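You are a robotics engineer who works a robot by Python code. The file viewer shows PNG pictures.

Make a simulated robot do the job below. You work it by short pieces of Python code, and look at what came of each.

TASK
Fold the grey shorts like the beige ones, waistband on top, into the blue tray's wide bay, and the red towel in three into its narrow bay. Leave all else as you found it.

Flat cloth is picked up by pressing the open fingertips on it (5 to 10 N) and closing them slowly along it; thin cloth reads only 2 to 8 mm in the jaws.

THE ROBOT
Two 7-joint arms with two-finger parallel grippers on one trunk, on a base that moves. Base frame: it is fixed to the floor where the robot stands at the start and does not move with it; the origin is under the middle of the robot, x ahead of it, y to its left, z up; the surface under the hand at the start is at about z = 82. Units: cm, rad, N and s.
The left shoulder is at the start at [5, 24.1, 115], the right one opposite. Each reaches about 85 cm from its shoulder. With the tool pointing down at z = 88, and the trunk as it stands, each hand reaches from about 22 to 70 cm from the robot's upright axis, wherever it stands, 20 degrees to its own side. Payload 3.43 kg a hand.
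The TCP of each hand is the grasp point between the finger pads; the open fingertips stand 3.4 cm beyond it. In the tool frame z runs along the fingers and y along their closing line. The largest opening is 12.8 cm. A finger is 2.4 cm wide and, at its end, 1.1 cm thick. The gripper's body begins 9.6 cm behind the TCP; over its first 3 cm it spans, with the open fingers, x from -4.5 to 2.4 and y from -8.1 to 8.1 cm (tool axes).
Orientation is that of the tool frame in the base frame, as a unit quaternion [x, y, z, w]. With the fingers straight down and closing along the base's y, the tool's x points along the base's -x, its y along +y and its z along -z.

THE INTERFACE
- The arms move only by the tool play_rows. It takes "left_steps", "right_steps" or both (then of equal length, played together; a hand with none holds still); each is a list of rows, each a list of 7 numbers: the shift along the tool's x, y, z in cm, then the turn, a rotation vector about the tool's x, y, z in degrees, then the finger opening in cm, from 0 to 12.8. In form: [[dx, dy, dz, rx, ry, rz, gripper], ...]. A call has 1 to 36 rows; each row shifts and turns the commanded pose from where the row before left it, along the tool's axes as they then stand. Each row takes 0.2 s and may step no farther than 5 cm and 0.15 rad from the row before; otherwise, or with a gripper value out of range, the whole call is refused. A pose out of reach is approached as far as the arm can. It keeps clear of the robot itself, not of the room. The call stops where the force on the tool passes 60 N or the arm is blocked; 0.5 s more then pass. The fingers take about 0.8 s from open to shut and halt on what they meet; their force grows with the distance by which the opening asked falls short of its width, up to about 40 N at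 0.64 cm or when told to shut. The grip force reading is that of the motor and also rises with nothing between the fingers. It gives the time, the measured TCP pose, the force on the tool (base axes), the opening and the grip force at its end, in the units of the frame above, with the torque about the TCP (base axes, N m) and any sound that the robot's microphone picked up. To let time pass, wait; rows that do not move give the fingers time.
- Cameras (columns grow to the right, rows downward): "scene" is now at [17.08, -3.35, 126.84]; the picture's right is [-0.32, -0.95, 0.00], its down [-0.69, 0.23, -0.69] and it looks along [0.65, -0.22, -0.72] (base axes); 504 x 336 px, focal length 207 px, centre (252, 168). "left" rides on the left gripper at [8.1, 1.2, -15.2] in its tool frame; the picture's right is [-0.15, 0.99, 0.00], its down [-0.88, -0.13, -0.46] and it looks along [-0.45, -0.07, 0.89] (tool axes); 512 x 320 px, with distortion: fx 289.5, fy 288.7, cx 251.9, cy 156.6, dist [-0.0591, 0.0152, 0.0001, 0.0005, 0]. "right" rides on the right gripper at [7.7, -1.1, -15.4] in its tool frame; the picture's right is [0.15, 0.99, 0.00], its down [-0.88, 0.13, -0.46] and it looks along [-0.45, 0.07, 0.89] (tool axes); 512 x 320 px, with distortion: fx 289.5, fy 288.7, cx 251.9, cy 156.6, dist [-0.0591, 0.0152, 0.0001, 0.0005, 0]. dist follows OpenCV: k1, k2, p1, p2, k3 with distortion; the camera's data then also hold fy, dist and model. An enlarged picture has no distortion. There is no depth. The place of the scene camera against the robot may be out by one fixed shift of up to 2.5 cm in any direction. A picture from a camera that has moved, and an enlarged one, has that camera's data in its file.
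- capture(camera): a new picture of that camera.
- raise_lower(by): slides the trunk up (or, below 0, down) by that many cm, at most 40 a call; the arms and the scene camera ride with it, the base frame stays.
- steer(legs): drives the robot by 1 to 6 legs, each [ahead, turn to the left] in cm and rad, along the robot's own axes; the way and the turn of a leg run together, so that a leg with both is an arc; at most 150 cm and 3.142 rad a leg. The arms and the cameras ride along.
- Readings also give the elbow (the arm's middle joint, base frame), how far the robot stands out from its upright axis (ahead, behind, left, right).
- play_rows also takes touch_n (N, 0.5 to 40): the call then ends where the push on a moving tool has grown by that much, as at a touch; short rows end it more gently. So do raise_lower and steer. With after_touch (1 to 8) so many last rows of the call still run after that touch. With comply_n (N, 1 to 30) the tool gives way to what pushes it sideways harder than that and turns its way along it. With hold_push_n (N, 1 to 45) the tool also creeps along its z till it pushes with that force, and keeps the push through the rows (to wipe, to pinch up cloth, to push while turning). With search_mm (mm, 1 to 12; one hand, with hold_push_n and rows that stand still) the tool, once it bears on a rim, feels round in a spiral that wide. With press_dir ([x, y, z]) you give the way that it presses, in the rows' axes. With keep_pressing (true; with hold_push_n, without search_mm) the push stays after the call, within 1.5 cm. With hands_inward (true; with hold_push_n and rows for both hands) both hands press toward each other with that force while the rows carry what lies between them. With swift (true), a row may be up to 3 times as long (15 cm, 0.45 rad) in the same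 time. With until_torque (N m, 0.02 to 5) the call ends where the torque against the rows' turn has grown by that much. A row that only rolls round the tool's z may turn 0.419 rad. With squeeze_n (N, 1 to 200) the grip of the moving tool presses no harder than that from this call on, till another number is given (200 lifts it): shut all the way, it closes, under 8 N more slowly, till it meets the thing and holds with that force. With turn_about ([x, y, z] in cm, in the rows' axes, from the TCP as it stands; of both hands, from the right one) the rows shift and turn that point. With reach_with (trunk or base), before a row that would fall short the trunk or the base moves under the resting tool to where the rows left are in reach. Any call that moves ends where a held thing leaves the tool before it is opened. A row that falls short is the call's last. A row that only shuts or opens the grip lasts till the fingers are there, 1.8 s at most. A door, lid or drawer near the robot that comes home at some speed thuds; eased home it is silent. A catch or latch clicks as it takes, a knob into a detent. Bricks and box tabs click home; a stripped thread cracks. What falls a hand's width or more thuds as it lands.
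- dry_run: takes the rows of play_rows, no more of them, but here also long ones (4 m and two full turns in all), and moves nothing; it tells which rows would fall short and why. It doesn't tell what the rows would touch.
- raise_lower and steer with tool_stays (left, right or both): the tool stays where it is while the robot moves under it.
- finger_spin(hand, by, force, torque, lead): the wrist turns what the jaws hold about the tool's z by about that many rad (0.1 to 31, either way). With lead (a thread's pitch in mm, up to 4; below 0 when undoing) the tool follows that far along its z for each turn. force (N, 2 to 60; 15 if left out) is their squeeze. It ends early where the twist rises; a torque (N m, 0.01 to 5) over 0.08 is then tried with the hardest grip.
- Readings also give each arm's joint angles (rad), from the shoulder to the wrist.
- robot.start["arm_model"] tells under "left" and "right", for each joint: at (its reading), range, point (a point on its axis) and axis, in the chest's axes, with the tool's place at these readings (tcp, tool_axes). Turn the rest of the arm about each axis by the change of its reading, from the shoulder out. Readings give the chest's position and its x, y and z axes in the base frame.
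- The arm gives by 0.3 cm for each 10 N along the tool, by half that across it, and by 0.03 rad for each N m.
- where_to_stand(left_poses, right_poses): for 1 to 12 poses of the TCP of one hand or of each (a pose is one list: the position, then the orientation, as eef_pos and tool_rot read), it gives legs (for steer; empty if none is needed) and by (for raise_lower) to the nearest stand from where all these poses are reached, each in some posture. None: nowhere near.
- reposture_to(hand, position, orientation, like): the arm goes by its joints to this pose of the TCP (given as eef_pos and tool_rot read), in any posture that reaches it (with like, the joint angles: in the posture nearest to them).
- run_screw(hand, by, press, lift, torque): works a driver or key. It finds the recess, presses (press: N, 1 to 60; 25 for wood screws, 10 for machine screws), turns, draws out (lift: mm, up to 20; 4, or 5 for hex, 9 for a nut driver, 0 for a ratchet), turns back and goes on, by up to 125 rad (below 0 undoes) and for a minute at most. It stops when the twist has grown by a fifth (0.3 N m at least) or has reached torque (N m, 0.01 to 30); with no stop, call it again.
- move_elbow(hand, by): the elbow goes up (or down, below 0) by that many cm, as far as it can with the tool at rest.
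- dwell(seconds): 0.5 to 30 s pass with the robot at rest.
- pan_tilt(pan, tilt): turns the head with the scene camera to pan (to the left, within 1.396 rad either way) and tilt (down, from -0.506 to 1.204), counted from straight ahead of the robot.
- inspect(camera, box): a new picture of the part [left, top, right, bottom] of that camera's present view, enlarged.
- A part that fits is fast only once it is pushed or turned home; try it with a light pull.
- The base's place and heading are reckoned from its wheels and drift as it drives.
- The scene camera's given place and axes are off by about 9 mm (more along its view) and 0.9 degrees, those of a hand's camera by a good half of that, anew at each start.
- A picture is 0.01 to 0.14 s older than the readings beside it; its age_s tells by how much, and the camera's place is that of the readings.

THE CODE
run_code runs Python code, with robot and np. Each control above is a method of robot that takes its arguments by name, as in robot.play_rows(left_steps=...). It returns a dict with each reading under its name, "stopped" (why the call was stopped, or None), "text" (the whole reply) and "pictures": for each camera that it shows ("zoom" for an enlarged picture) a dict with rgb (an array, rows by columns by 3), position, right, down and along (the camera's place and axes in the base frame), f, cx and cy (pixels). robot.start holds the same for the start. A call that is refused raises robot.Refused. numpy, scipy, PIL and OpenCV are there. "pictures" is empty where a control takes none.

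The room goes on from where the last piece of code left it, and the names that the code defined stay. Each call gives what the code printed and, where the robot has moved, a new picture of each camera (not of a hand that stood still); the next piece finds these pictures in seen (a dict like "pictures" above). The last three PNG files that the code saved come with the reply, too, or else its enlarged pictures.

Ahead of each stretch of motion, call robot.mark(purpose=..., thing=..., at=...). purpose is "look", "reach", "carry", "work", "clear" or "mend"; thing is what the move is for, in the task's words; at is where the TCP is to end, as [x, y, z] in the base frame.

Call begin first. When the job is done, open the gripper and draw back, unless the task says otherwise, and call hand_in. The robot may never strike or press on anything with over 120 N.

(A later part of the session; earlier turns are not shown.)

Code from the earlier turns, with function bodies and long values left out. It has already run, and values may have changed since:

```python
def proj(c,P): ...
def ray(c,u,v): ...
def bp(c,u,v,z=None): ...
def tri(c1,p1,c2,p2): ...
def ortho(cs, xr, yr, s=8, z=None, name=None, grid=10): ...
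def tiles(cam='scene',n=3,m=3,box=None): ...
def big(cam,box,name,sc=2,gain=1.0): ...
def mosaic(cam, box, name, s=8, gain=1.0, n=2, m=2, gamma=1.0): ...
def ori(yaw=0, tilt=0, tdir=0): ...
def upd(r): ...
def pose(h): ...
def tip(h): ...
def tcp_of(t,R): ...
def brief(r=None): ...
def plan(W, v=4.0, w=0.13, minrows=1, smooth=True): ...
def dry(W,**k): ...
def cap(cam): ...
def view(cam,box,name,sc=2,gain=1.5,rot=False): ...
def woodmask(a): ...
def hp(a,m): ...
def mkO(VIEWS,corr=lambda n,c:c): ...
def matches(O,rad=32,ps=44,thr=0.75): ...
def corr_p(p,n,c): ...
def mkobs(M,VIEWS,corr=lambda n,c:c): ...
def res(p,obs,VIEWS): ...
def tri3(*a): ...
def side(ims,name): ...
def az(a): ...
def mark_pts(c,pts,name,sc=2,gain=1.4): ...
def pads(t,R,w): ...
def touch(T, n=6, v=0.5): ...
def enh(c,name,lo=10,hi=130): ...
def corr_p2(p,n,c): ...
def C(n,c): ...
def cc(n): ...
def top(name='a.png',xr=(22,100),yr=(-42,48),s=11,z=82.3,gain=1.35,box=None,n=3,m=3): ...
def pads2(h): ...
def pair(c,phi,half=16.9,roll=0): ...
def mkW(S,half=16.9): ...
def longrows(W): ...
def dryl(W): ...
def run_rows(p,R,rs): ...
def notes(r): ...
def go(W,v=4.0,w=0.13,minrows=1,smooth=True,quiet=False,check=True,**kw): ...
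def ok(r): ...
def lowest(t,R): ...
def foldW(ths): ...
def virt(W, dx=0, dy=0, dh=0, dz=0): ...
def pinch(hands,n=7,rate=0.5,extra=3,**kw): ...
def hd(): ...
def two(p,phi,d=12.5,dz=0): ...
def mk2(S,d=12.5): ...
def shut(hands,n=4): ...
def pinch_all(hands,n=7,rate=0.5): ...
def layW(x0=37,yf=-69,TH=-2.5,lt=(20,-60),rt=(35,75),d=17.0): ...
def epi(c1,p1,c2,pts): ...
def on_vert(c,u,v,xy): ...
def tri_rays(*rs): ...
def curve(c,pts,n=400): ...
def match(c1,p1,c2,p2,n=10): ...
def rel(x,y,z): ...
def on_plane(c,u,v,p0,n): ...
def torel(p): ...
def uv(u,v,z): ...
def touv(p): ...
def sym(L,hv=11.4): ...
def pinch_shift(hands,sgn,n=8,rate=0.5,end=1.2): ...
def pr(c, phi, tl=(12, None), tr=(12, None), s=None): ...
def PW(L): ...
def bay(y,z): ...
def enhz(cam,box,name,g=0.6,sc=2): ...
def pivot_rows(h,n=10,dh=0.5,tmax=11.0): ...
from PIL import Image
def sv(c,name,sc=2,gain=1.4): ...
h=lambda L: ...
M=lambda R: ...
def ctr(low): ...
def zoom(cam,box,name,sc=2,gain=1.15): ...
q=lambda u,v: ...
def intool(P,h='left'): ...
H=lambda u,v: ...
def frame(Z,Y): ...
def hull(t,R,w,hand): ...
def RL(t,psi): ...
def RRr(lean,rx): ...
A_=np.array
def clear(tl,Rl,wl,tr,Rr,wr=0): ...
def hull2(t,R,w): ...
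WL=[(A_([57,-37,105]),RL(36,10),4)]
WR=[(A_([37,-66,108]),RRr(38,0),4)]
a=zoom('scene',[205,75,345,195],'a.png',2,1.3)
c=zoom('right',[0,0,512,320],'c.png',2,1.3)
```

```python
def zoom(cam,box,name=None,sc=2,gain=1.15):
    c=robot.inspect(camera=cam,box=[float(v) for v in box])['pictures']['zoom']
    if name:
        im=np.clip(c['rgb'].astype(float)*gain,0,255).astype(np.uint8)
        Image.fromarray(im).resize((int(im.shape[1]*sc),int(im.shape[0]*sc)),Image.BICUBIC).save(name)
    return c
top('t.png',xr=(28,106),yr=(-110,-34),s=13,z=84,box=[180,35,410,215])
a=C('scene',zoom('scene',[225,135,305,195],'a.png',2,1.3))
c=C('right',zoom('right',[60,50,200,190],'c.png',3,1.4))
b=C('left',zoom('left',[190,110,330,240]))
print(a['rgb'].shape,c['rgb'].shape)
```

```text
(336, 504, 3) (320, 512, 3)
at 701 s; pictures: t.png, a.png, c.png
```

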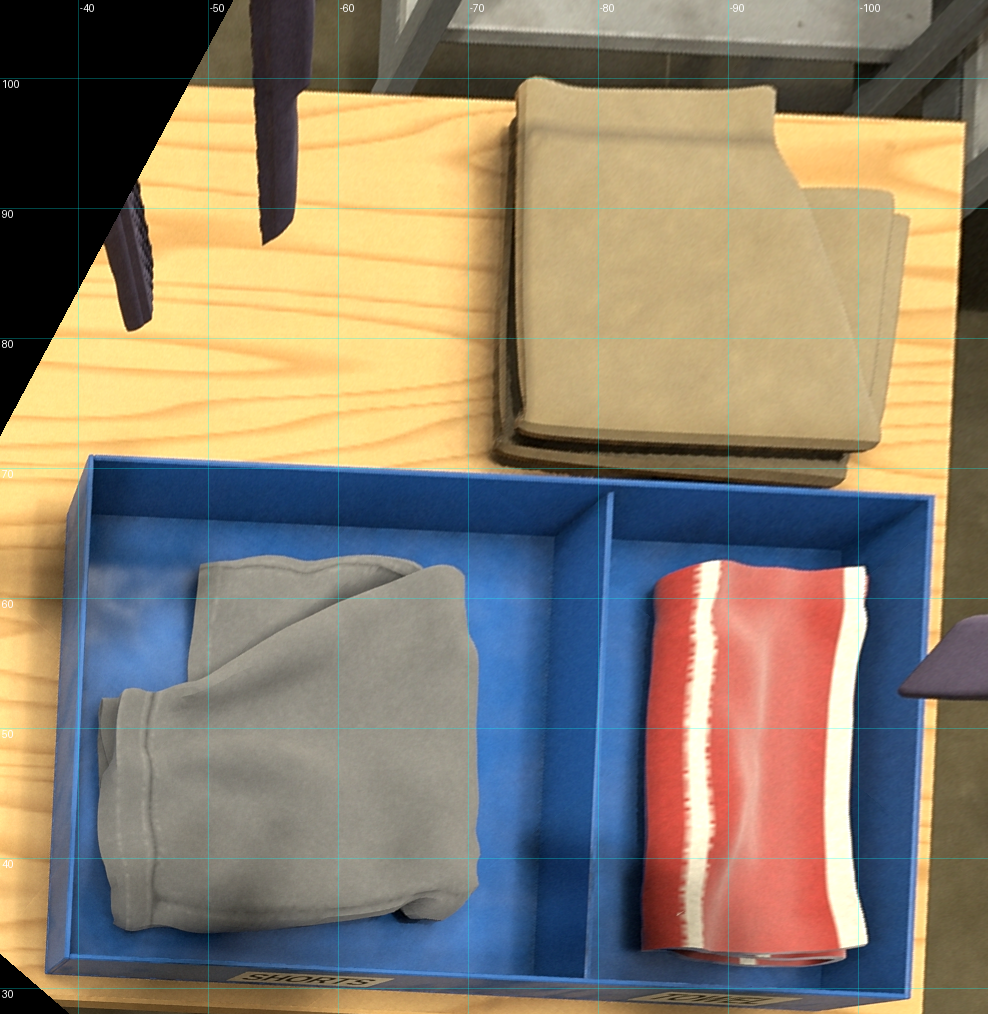

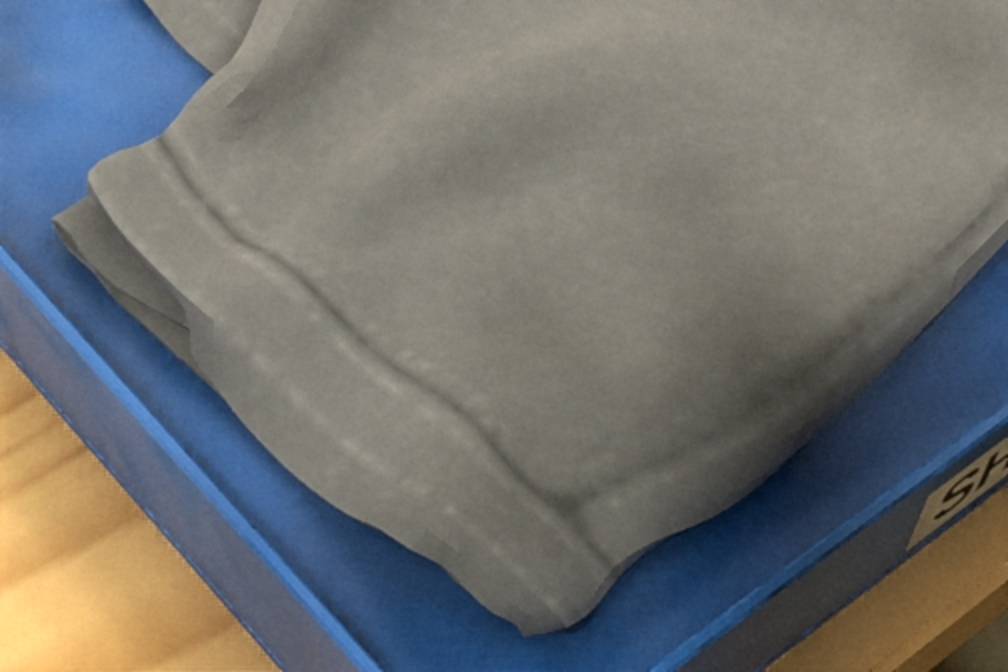

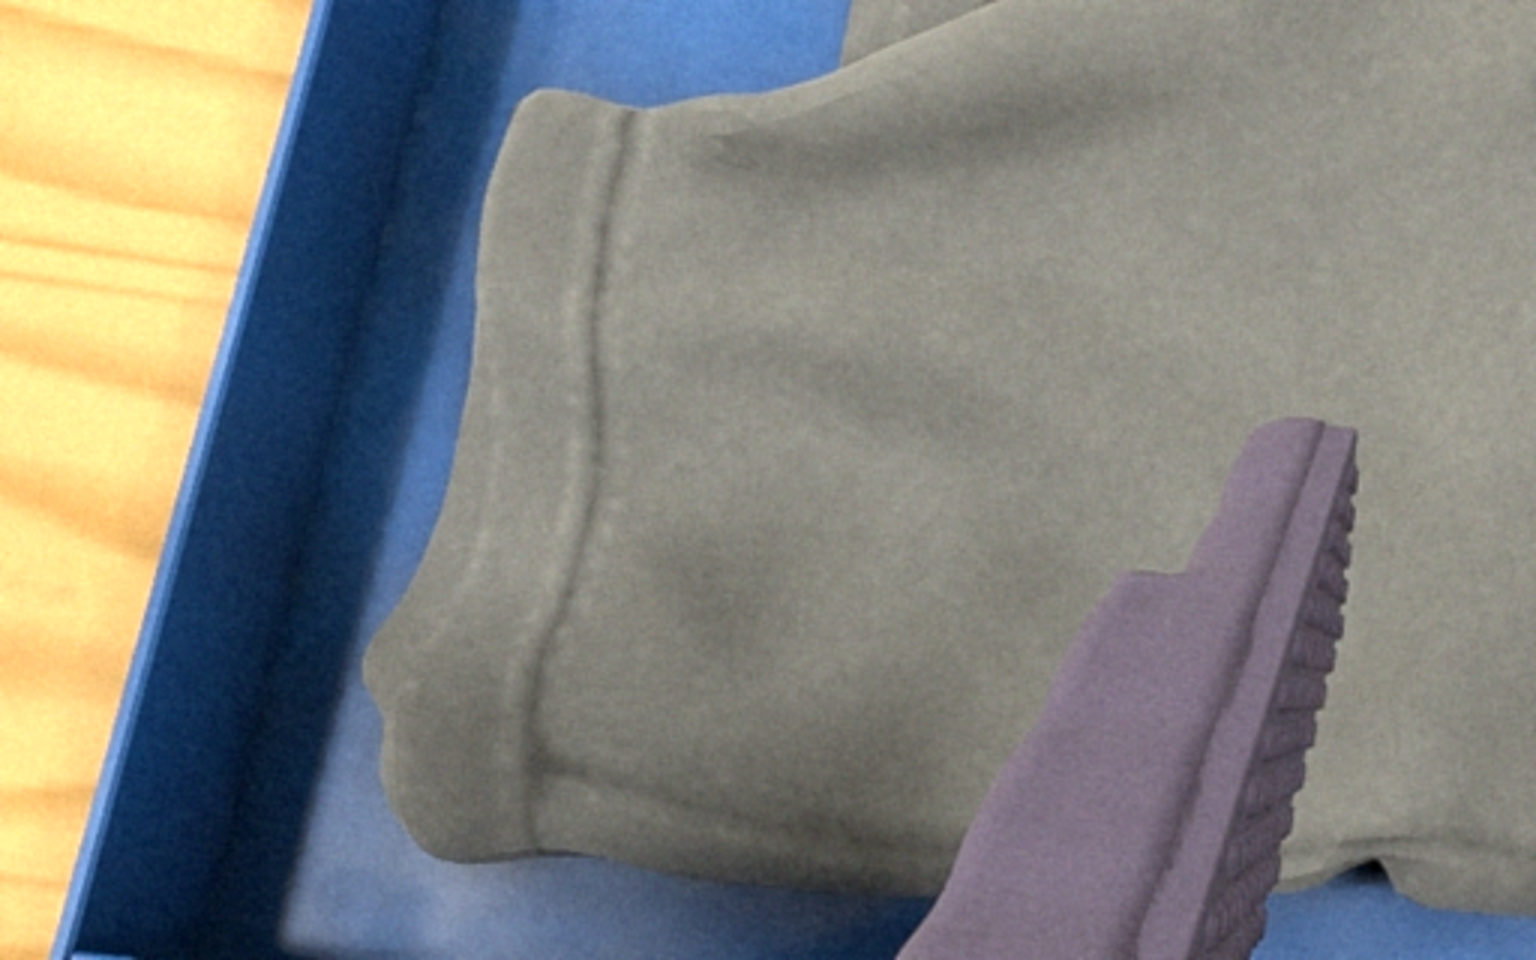

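```python
T3=lambda u,v:(u/3,v/3)
print('seam far',tri3((a,H(160,138)),(c,T3(630,110))))
print('seam/centre seam',tri3((a,H(562,503)),(c,T3(535,765))))
print('seam near',tri3((a,H(612,565)),(c,T3(535,850))))
for p in match(a,h([(160,138),(200,205),(270,255),(360,340),(465,415),(520,478),(612,565)]),c,[T3(*p) for p in [(630,110),(600,220),(595,350),(598,470),(570,590),(535,680),(535,850)]],9): print(p)
print('edge')
for p in match(a,h([(200,375),(260,445),(340,510),(435,560),(480,605),(525,637)]),c,[T3(*p) for p in [(475,380),(440,530),(365,660),(385,720),(385,780),(440,858)]],7): print(p)
a2=C('scene',zoom('scene',[215,90,335,170],'a.png',2,1.3))
c2=C('right',zoom('right',[130,0,290,190],'c.png',3,1.4))
b2=C('left',zoom('left',[210,30,350,140],'b.png',2,1.4))
```

```text
seam far (array([ 52.1, -45.3,  85. ]), [0.15, 0.15])
seam/centre seam (array([ 36.8, -45.6,  84.7]), [0.08, 0.08])
seam near (array([ 35. , -45.6,  84. ]), [0.09, 0.09])
(array([ 51.9, -45.3,  85.1]), 0.01)
(array([ 49.7, -44.9,  84.7]), 0.0)
(array([ 47.4, -45.2,  84.7]), 0.01)
(array([ 45.3, -45.4,  84.3]), 0.01)
(array([ 43.2, -45.5,  84.1]), 0.01)
(array([ 40.9, -45.6,  84.5]), 0.0)
(array([ 38.7, -45.4,  84.9]), 0.01)
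(array([ 36.8, -45.5,  84.4]), 0.01)
(array([ 35.1, -45.6,  84. ]), 0.11)
edge
(array([ 46.1, -42. ,  83.2]), 0.11)
(array([ 44.3, -41.9,  83. ]), 0.01)
(array([ 42.3, -41.9,  83.2]), 0.01)
(array([ 40. , -41.7,  84.2]), 0.0)
(array([ 38.1, -42.1,  84.7]), 0.01)
(array([ 36.5, -42.4,  84.3]), 0.01)
(array([ 35.2, -43. ,  83.3]), 0.01)
at 701 s; pictures: a.png, c.png, b.png
```

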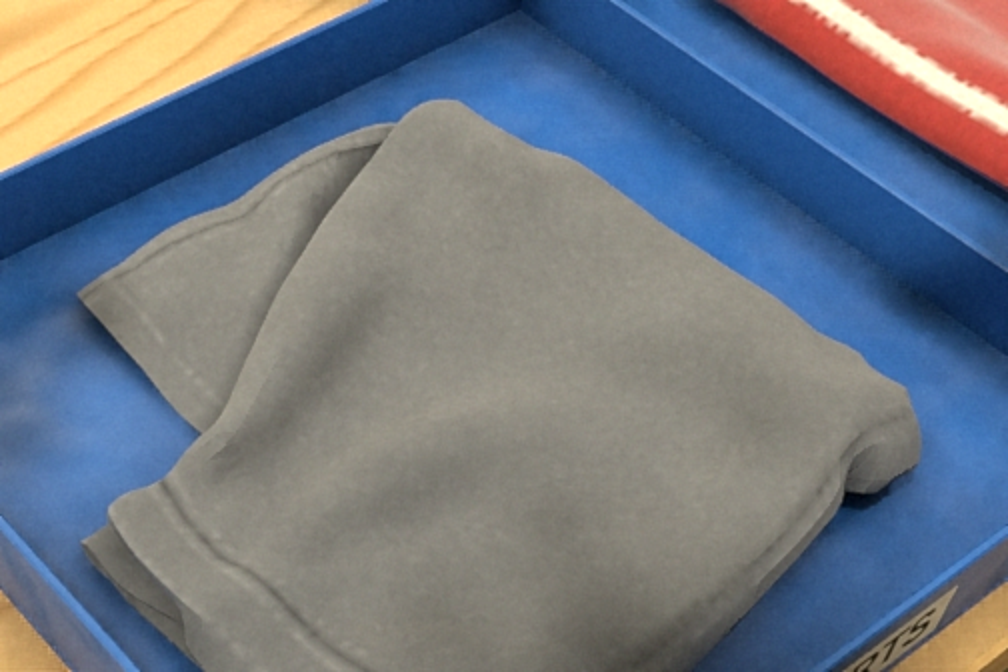

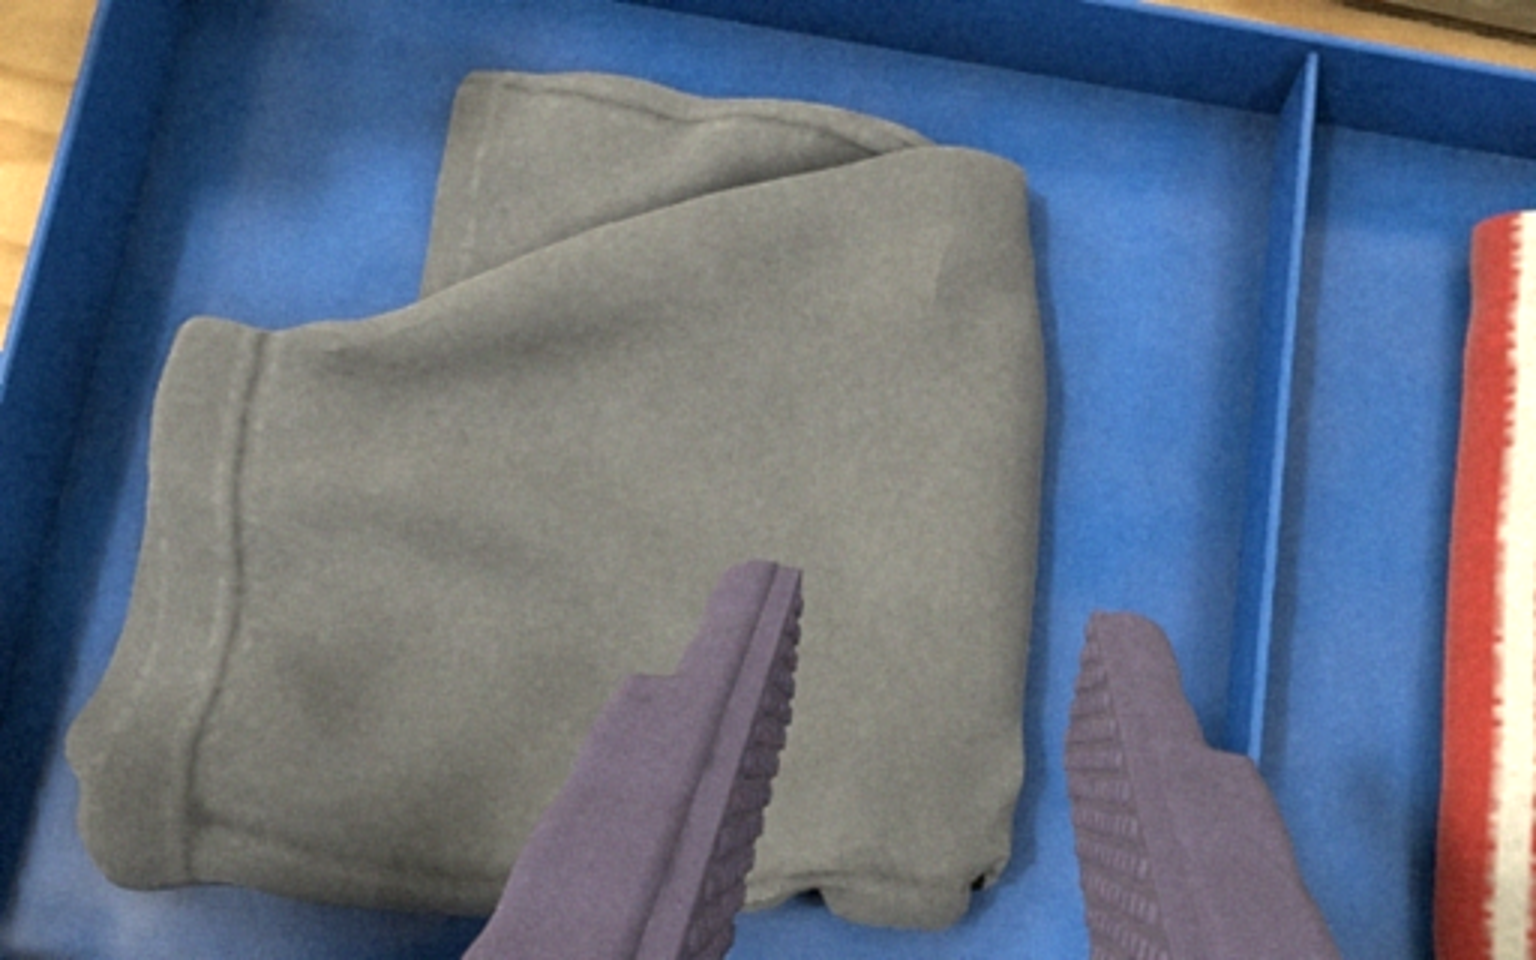

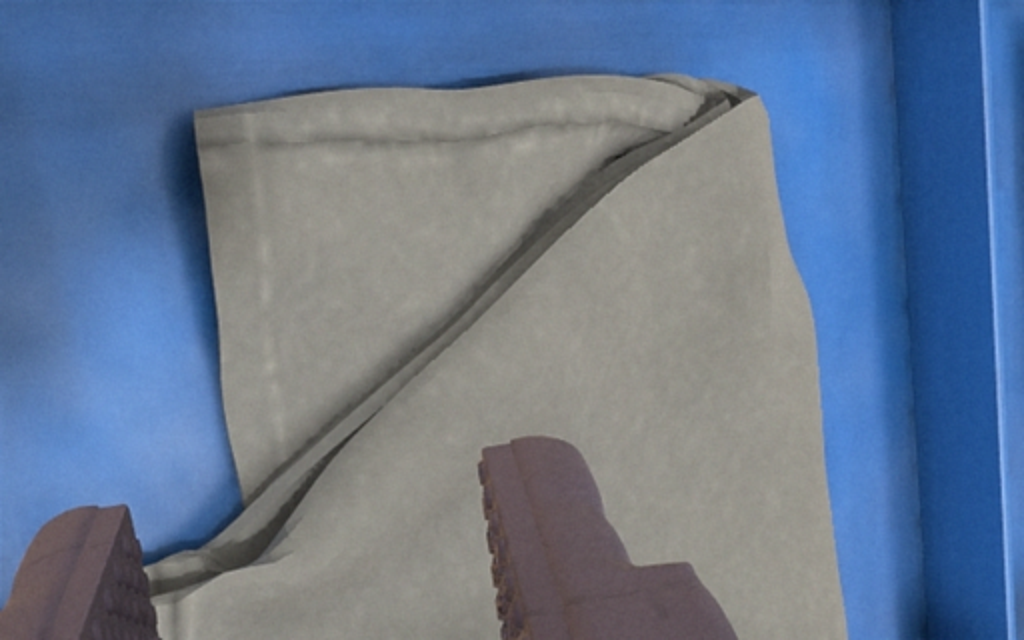

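```python
print('flap side edge (right+left)')
for p in match(c2,[T3(*p) for p in [(270,332),(370,320),(470,275),(600,225),(760,182),(925,147),(1020,162)]],b2,h([(160,598),(280,560),(320,470),(420,370),(550,245),(640,165),(755,97)]),9): print(p)
print('flap side edge (scene+left)')
for p in match(a2,h([(162,480),(215,420),(250,340),(300,255),(350,180),(400,118),(440,99)]),b2,h([(160,598),(280,560),(320,470),(420,370),(550,245),(640,165),(755,97)]),9): print(p)
print('leg seam')
for p in match(a2,h([(85,298),(140,255),(230,220),(300,168),(380,143)]),b2,h([(200,147),(300,145),(450,142),(560,122),(660,130)]),6): print(p)
print('hem corner',tri3((a2,H(78,293)),(b2,H(194,112)),(c2,T3(462,76))))
print('hem mid',bp(b2,*H(240,490),82.9))
print('fold',[np.round(bp(c2,*T3(*p),84),1) for p in ((1025,175),(1047,380),(1035,600),(1022,770),(1005,865))])
print('near fold notch',tri3((a2,H(850,462)),(c2,T3(815,888))))
```

```text
flap side edge (right+left)
(array([ 52.7, -45.1,  84.3]), 0.01)
(array([ 52.9, -48.4,  85.2]), 0.02)
(array([ 54.9, -50.7,  84.7]), 0.02)
(array([ 56.3, -53.5,  85.1]), 0.0)
(array([ 57.7, -56.3,  85.2]), 0.02)
(array([ 59. , -59.2,  85.3]), 0.0)
(array([ 60.2, -62.2,  85.2]), 0.03)
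(array([ 61.1, -65.2,  85.6]), 0.02)
(array([ 61.6, -68.5,  84.6]), 0.11)
flap side edge (scene+left)
(array([ 52.6, -45.8,  84.2]), 0.01)
(array([ 52.8, -47.8,  85. ]), 0.01)
(array([ 54.7, -50.8,  84.3]), 0.01)
(array([ 56. , -53.2,  84.6]), 0.01)
(array([ 57.3, -55.9,  84.8]), 0.01)
(array([ 58.6, -58.8,  84.9]), 0.0)
(array([ 59.9, -61.8,  85. ]), 0.0)
(array([ 60.9, -64.8,  85.3]), 0.01)
(array([ 61.6, -68.4,  84.7]), 0.1)
leg seam
(array([ 63. , -50.1,  83.1]), 0.0)
(array([ 62.6, -52.5,  84.2]), 0.01)
(array([ 62.2, -55.5,  84.1]), 0.0)
(array([ 62. , -58.4,  84.4]), 0.01)
(array([ 61.7, -61.3,  84.8]), 0.01)
(array([ 61.2, -64.5,  84.5]), 0.11)
hem corner (array([ 63.5, -49.7,  83.2]), [0.36, 0.39, 0.36])
hem mid [ 54.4318374  -48.82409566  82.9       ]
fold [array([ 61.7, -68.8,  84. ]), array([ 54.1, -70. ,  84. ]), array([ 46.4, -70.1,  84. ]), array([ 40.7, -70.1,  84. ]), array([ 37.6, -69.7,  84. ])]
near fold notch (array([ 36.1, -64. ,  86.2]), [0.07, 0.07])
at 701 s; pictures: none, as the robot has not moved
```

```python
a3=C('scene',zoom('scene',[280,120,340,175],'a.png',2,1.4))
c3=C('right',zoom('right',[170,130,280,200],'c.png',2,1.5))
b3=C('left',zoom('left',[260,90,370,220],'b.png',2,1.5))
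```

```text
at 701 s; pictures: a.png, c.png, b.png
```

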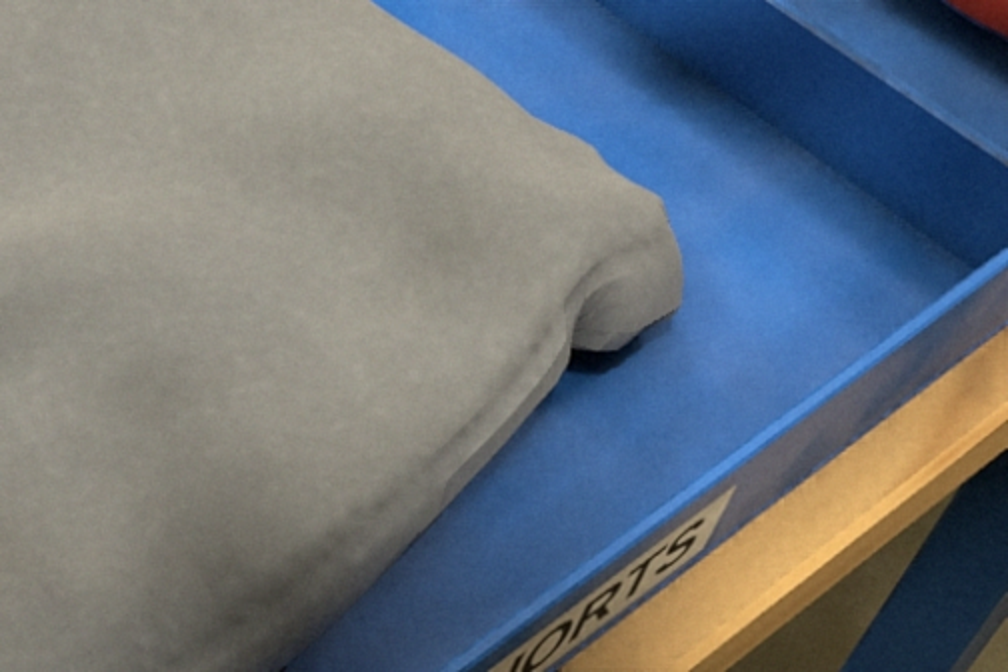

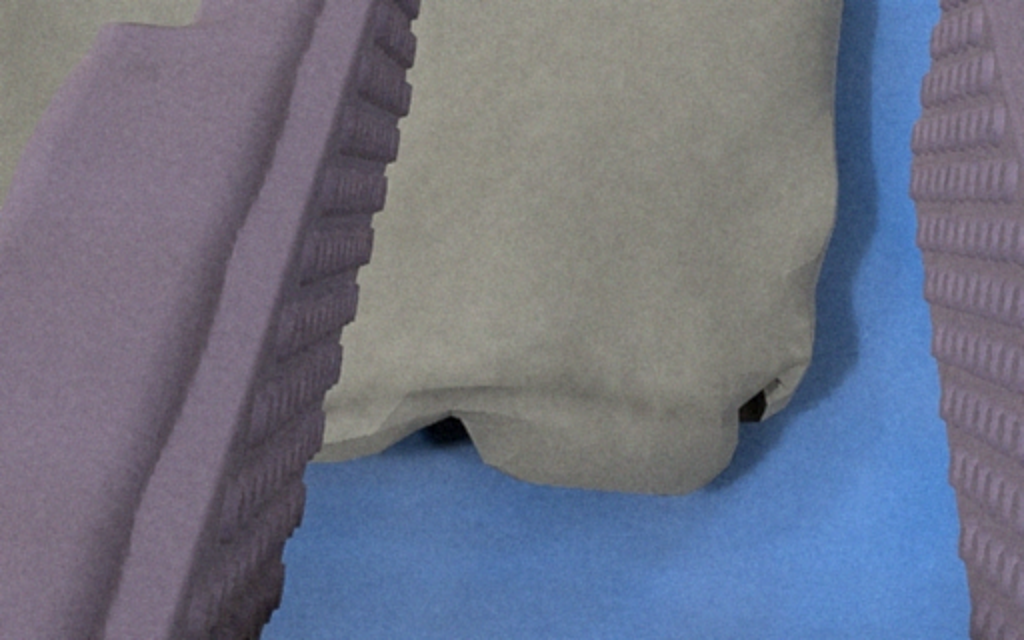

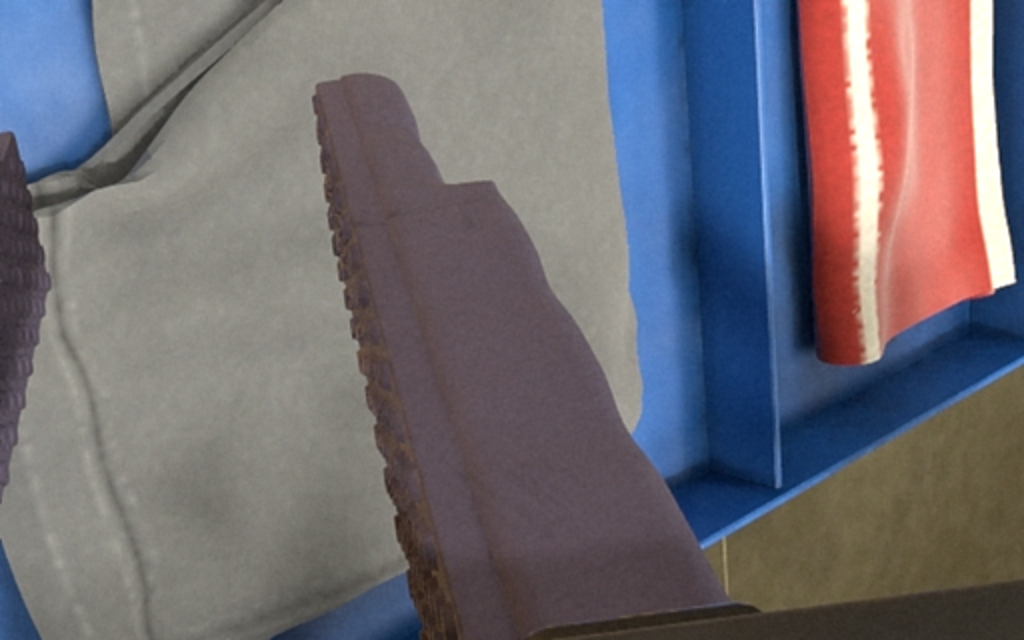

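```python
for p in match(a3,h([(530,350),(566,300),(600,263),(660,238),(672,245)]),c3,h([(345,420),(410,392),(520,390),(620,398),(700,405),(735,405)]),7): print(p)
print(tri3((a3,H(572,325)),(c3,H(455,416))))
print(tri3((a3,H(612,351)),(c3,H(530,484))))
s=C('scene',zoom('scene',[212,38,312,98],'a.png',2,1.4))
```

```text
(array([ 36.1, -62.3,  85.8]), 0.0)
(array([ 36.9, -64.7,  84.2]), 0.0)
(array([ 36.8, -65. ,  85. ]), 0.0)
(array([ 36.8, -65.6,  85.6]), 0.0)
(array([ 36.8, -66.7,  85.5]), 0.0)
(array([ 36.9, -68.5,  84.6]), 0.01)
(array([ 36.6, -68.6,  85. ]), 0.31)
(array([ 36.2, -64. ,  85.5]), [0.12, 0.12])
(array([ 35.4, -65.3,  84.2]), [0.04, 0.04])
at 701 s; pictures: a.png
```

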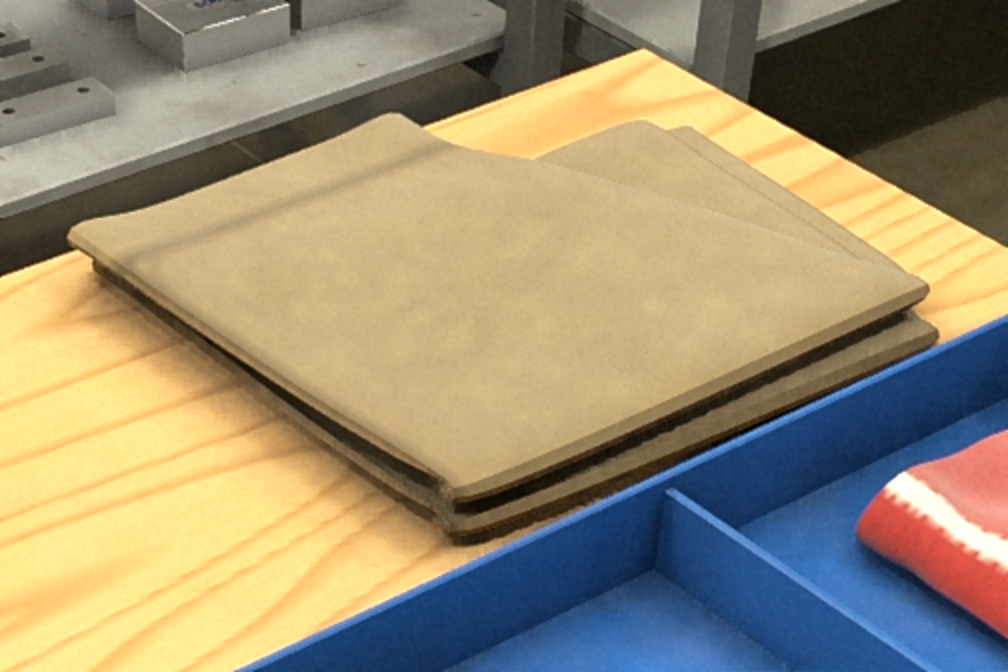

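```python
def zg(cam,box,name,g=0.55):
    c=zoom(cam,box); im=(np.clip(c['rgb']/255.,0,1)**g*255).astype(np.uint8)
    Image.fromarray(im).resize((im.shape[1]*2,im.shape[0]*2),Image.BICUBIC).save(name); return c
zg('scene',[240,72,276,96],'a.png')
zg('scene',[214,55,256,83],'b.png')
zg('scene',[274,48,310,76],'c.png');
```

```text
at 701 s; pictures: a.png, b.png, c.png
```

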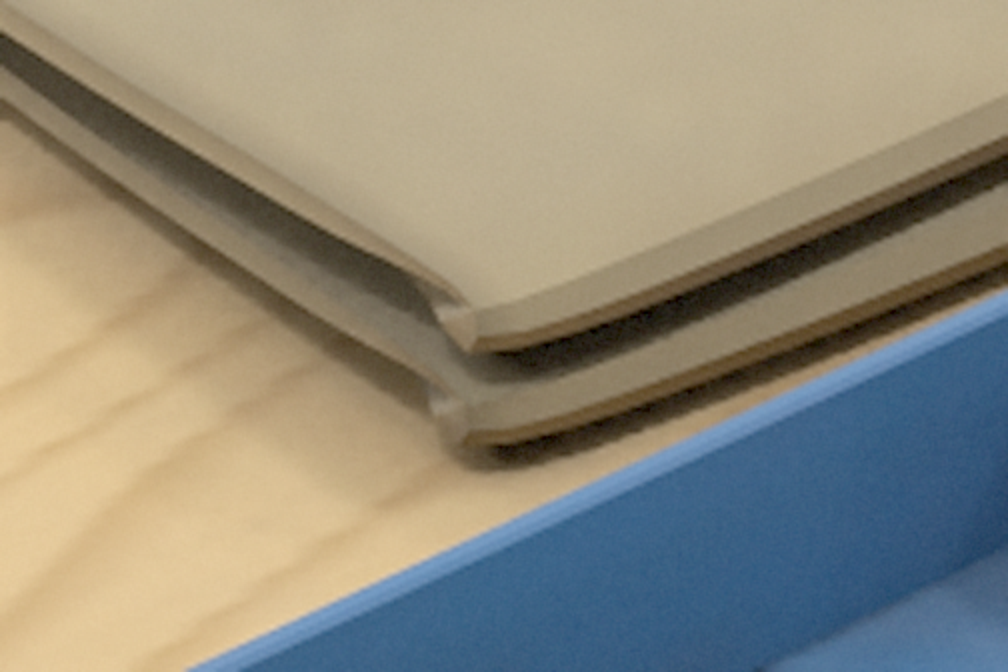

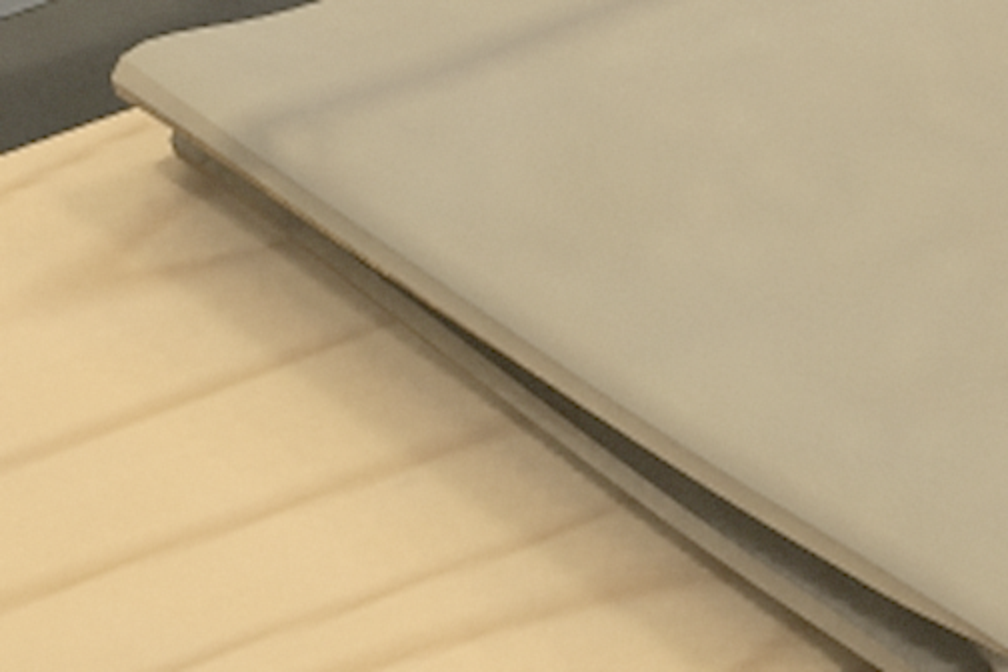

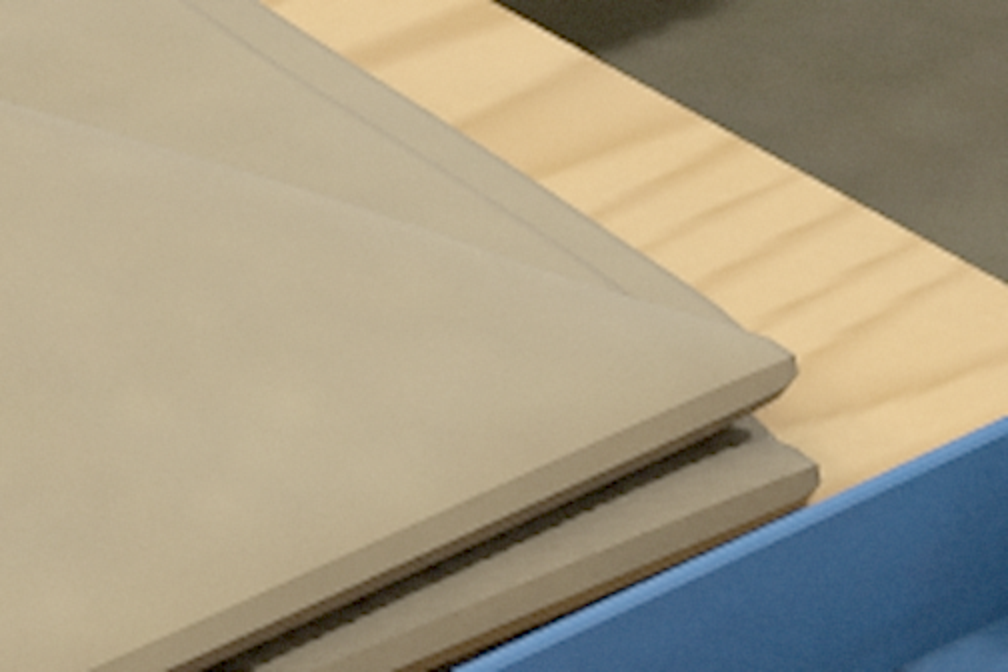

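```python
r=robot.dwell(seconds=2); upd(r); brief()
a=C('scene',zoom('scene',[180,40,410,215],'a.png',2,1.2))
s=C('scene',zoom('scene',[290,62,400,135],'b.png',2,1.2))
c=C('right',zoom('right',[300,20,460,240],'c.png',3,1.3))
```

```text
t 702.6 stopped: None base [5.64, -10.42, -0.723] chest [5.52, -10.15, 122.44]
  left tip [ 57. -37. 105.] z [ 0.15 -0.59 -0.8 ] y [-0.04 -0.81  0.59] F [-1.2, 0.3, 1.6] w 4.0 gf 0.1 q [1.56, 0.92, -1.42, 1.93, 1.34, -1.11, -1.35]
  right tip [ 36.9 -66.  108. ] z [ 0.62 -0.03 -0.78] y [-0.04 -1.   -0.  ] F [1.5, 1.2, 0.1] w 4.0 gf 0.0 q [1.82, 0.99, -1.7, 1.68, -1.43, 0.97, 0.0]
at 703 s; pictures: scene, a.png, b.png, c.png
```

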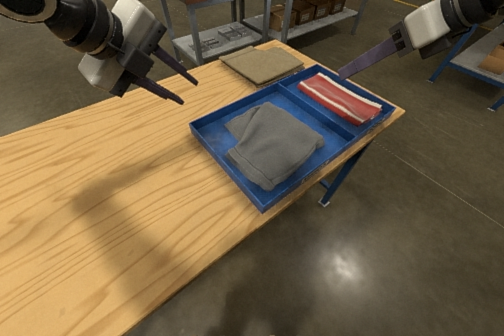

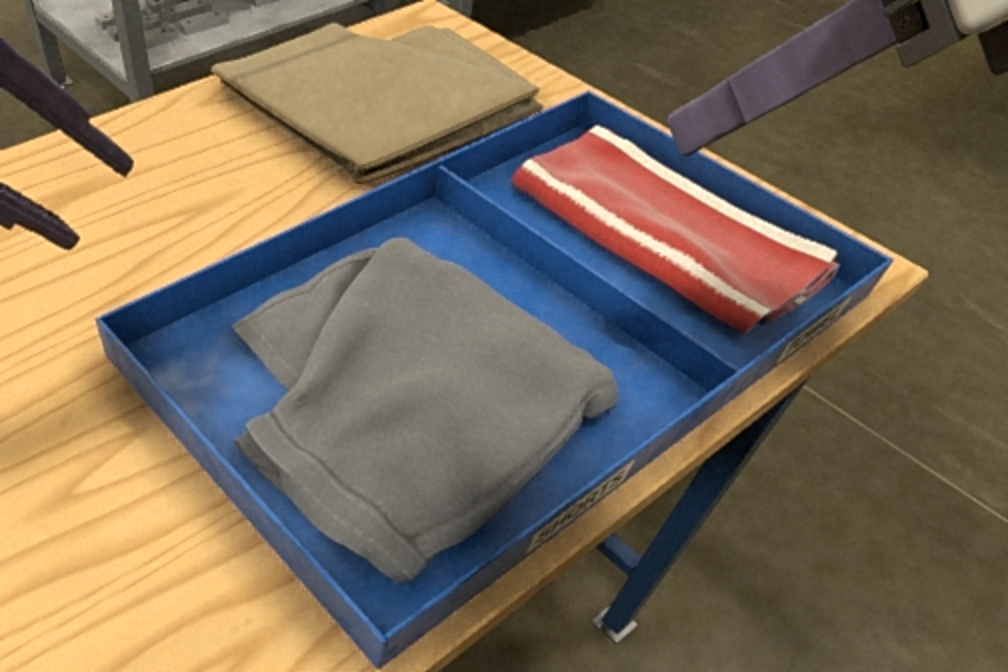

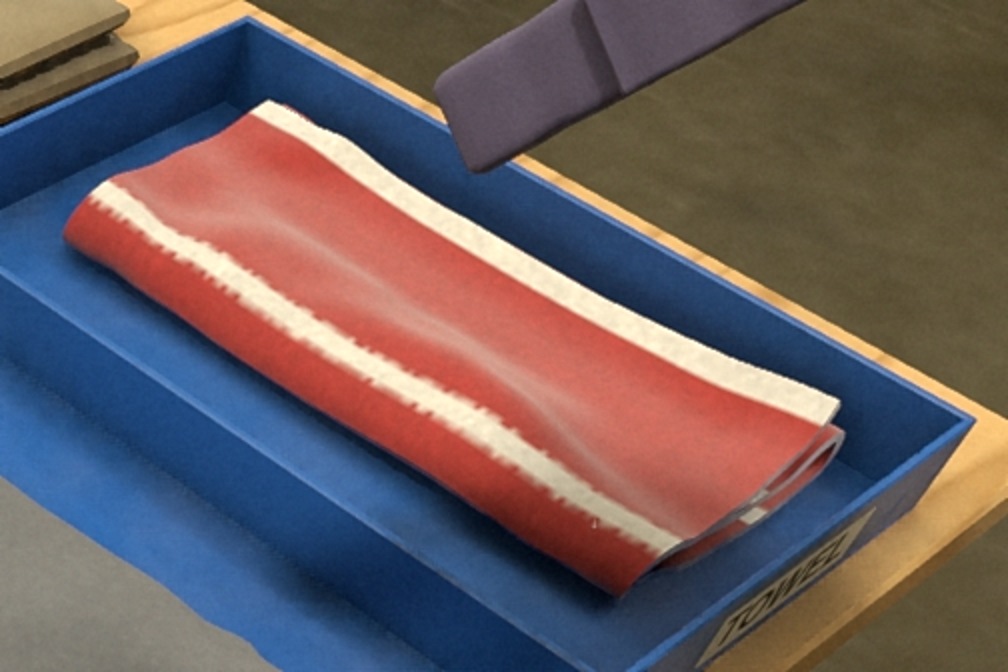

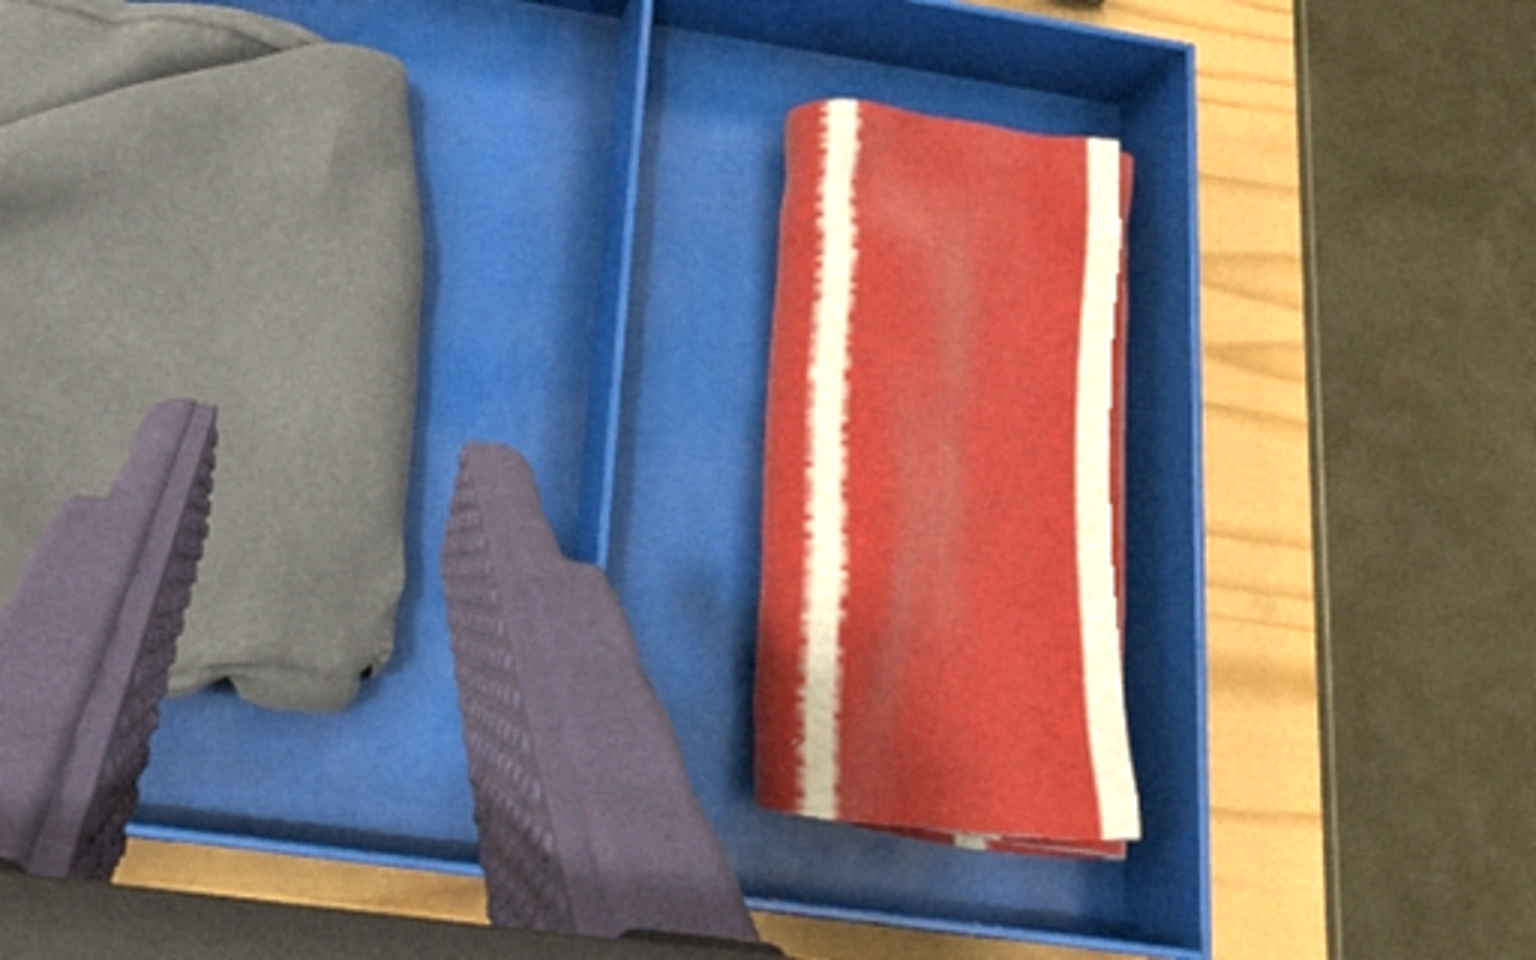

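Request:
hand_in()

```text
Handed in.
```

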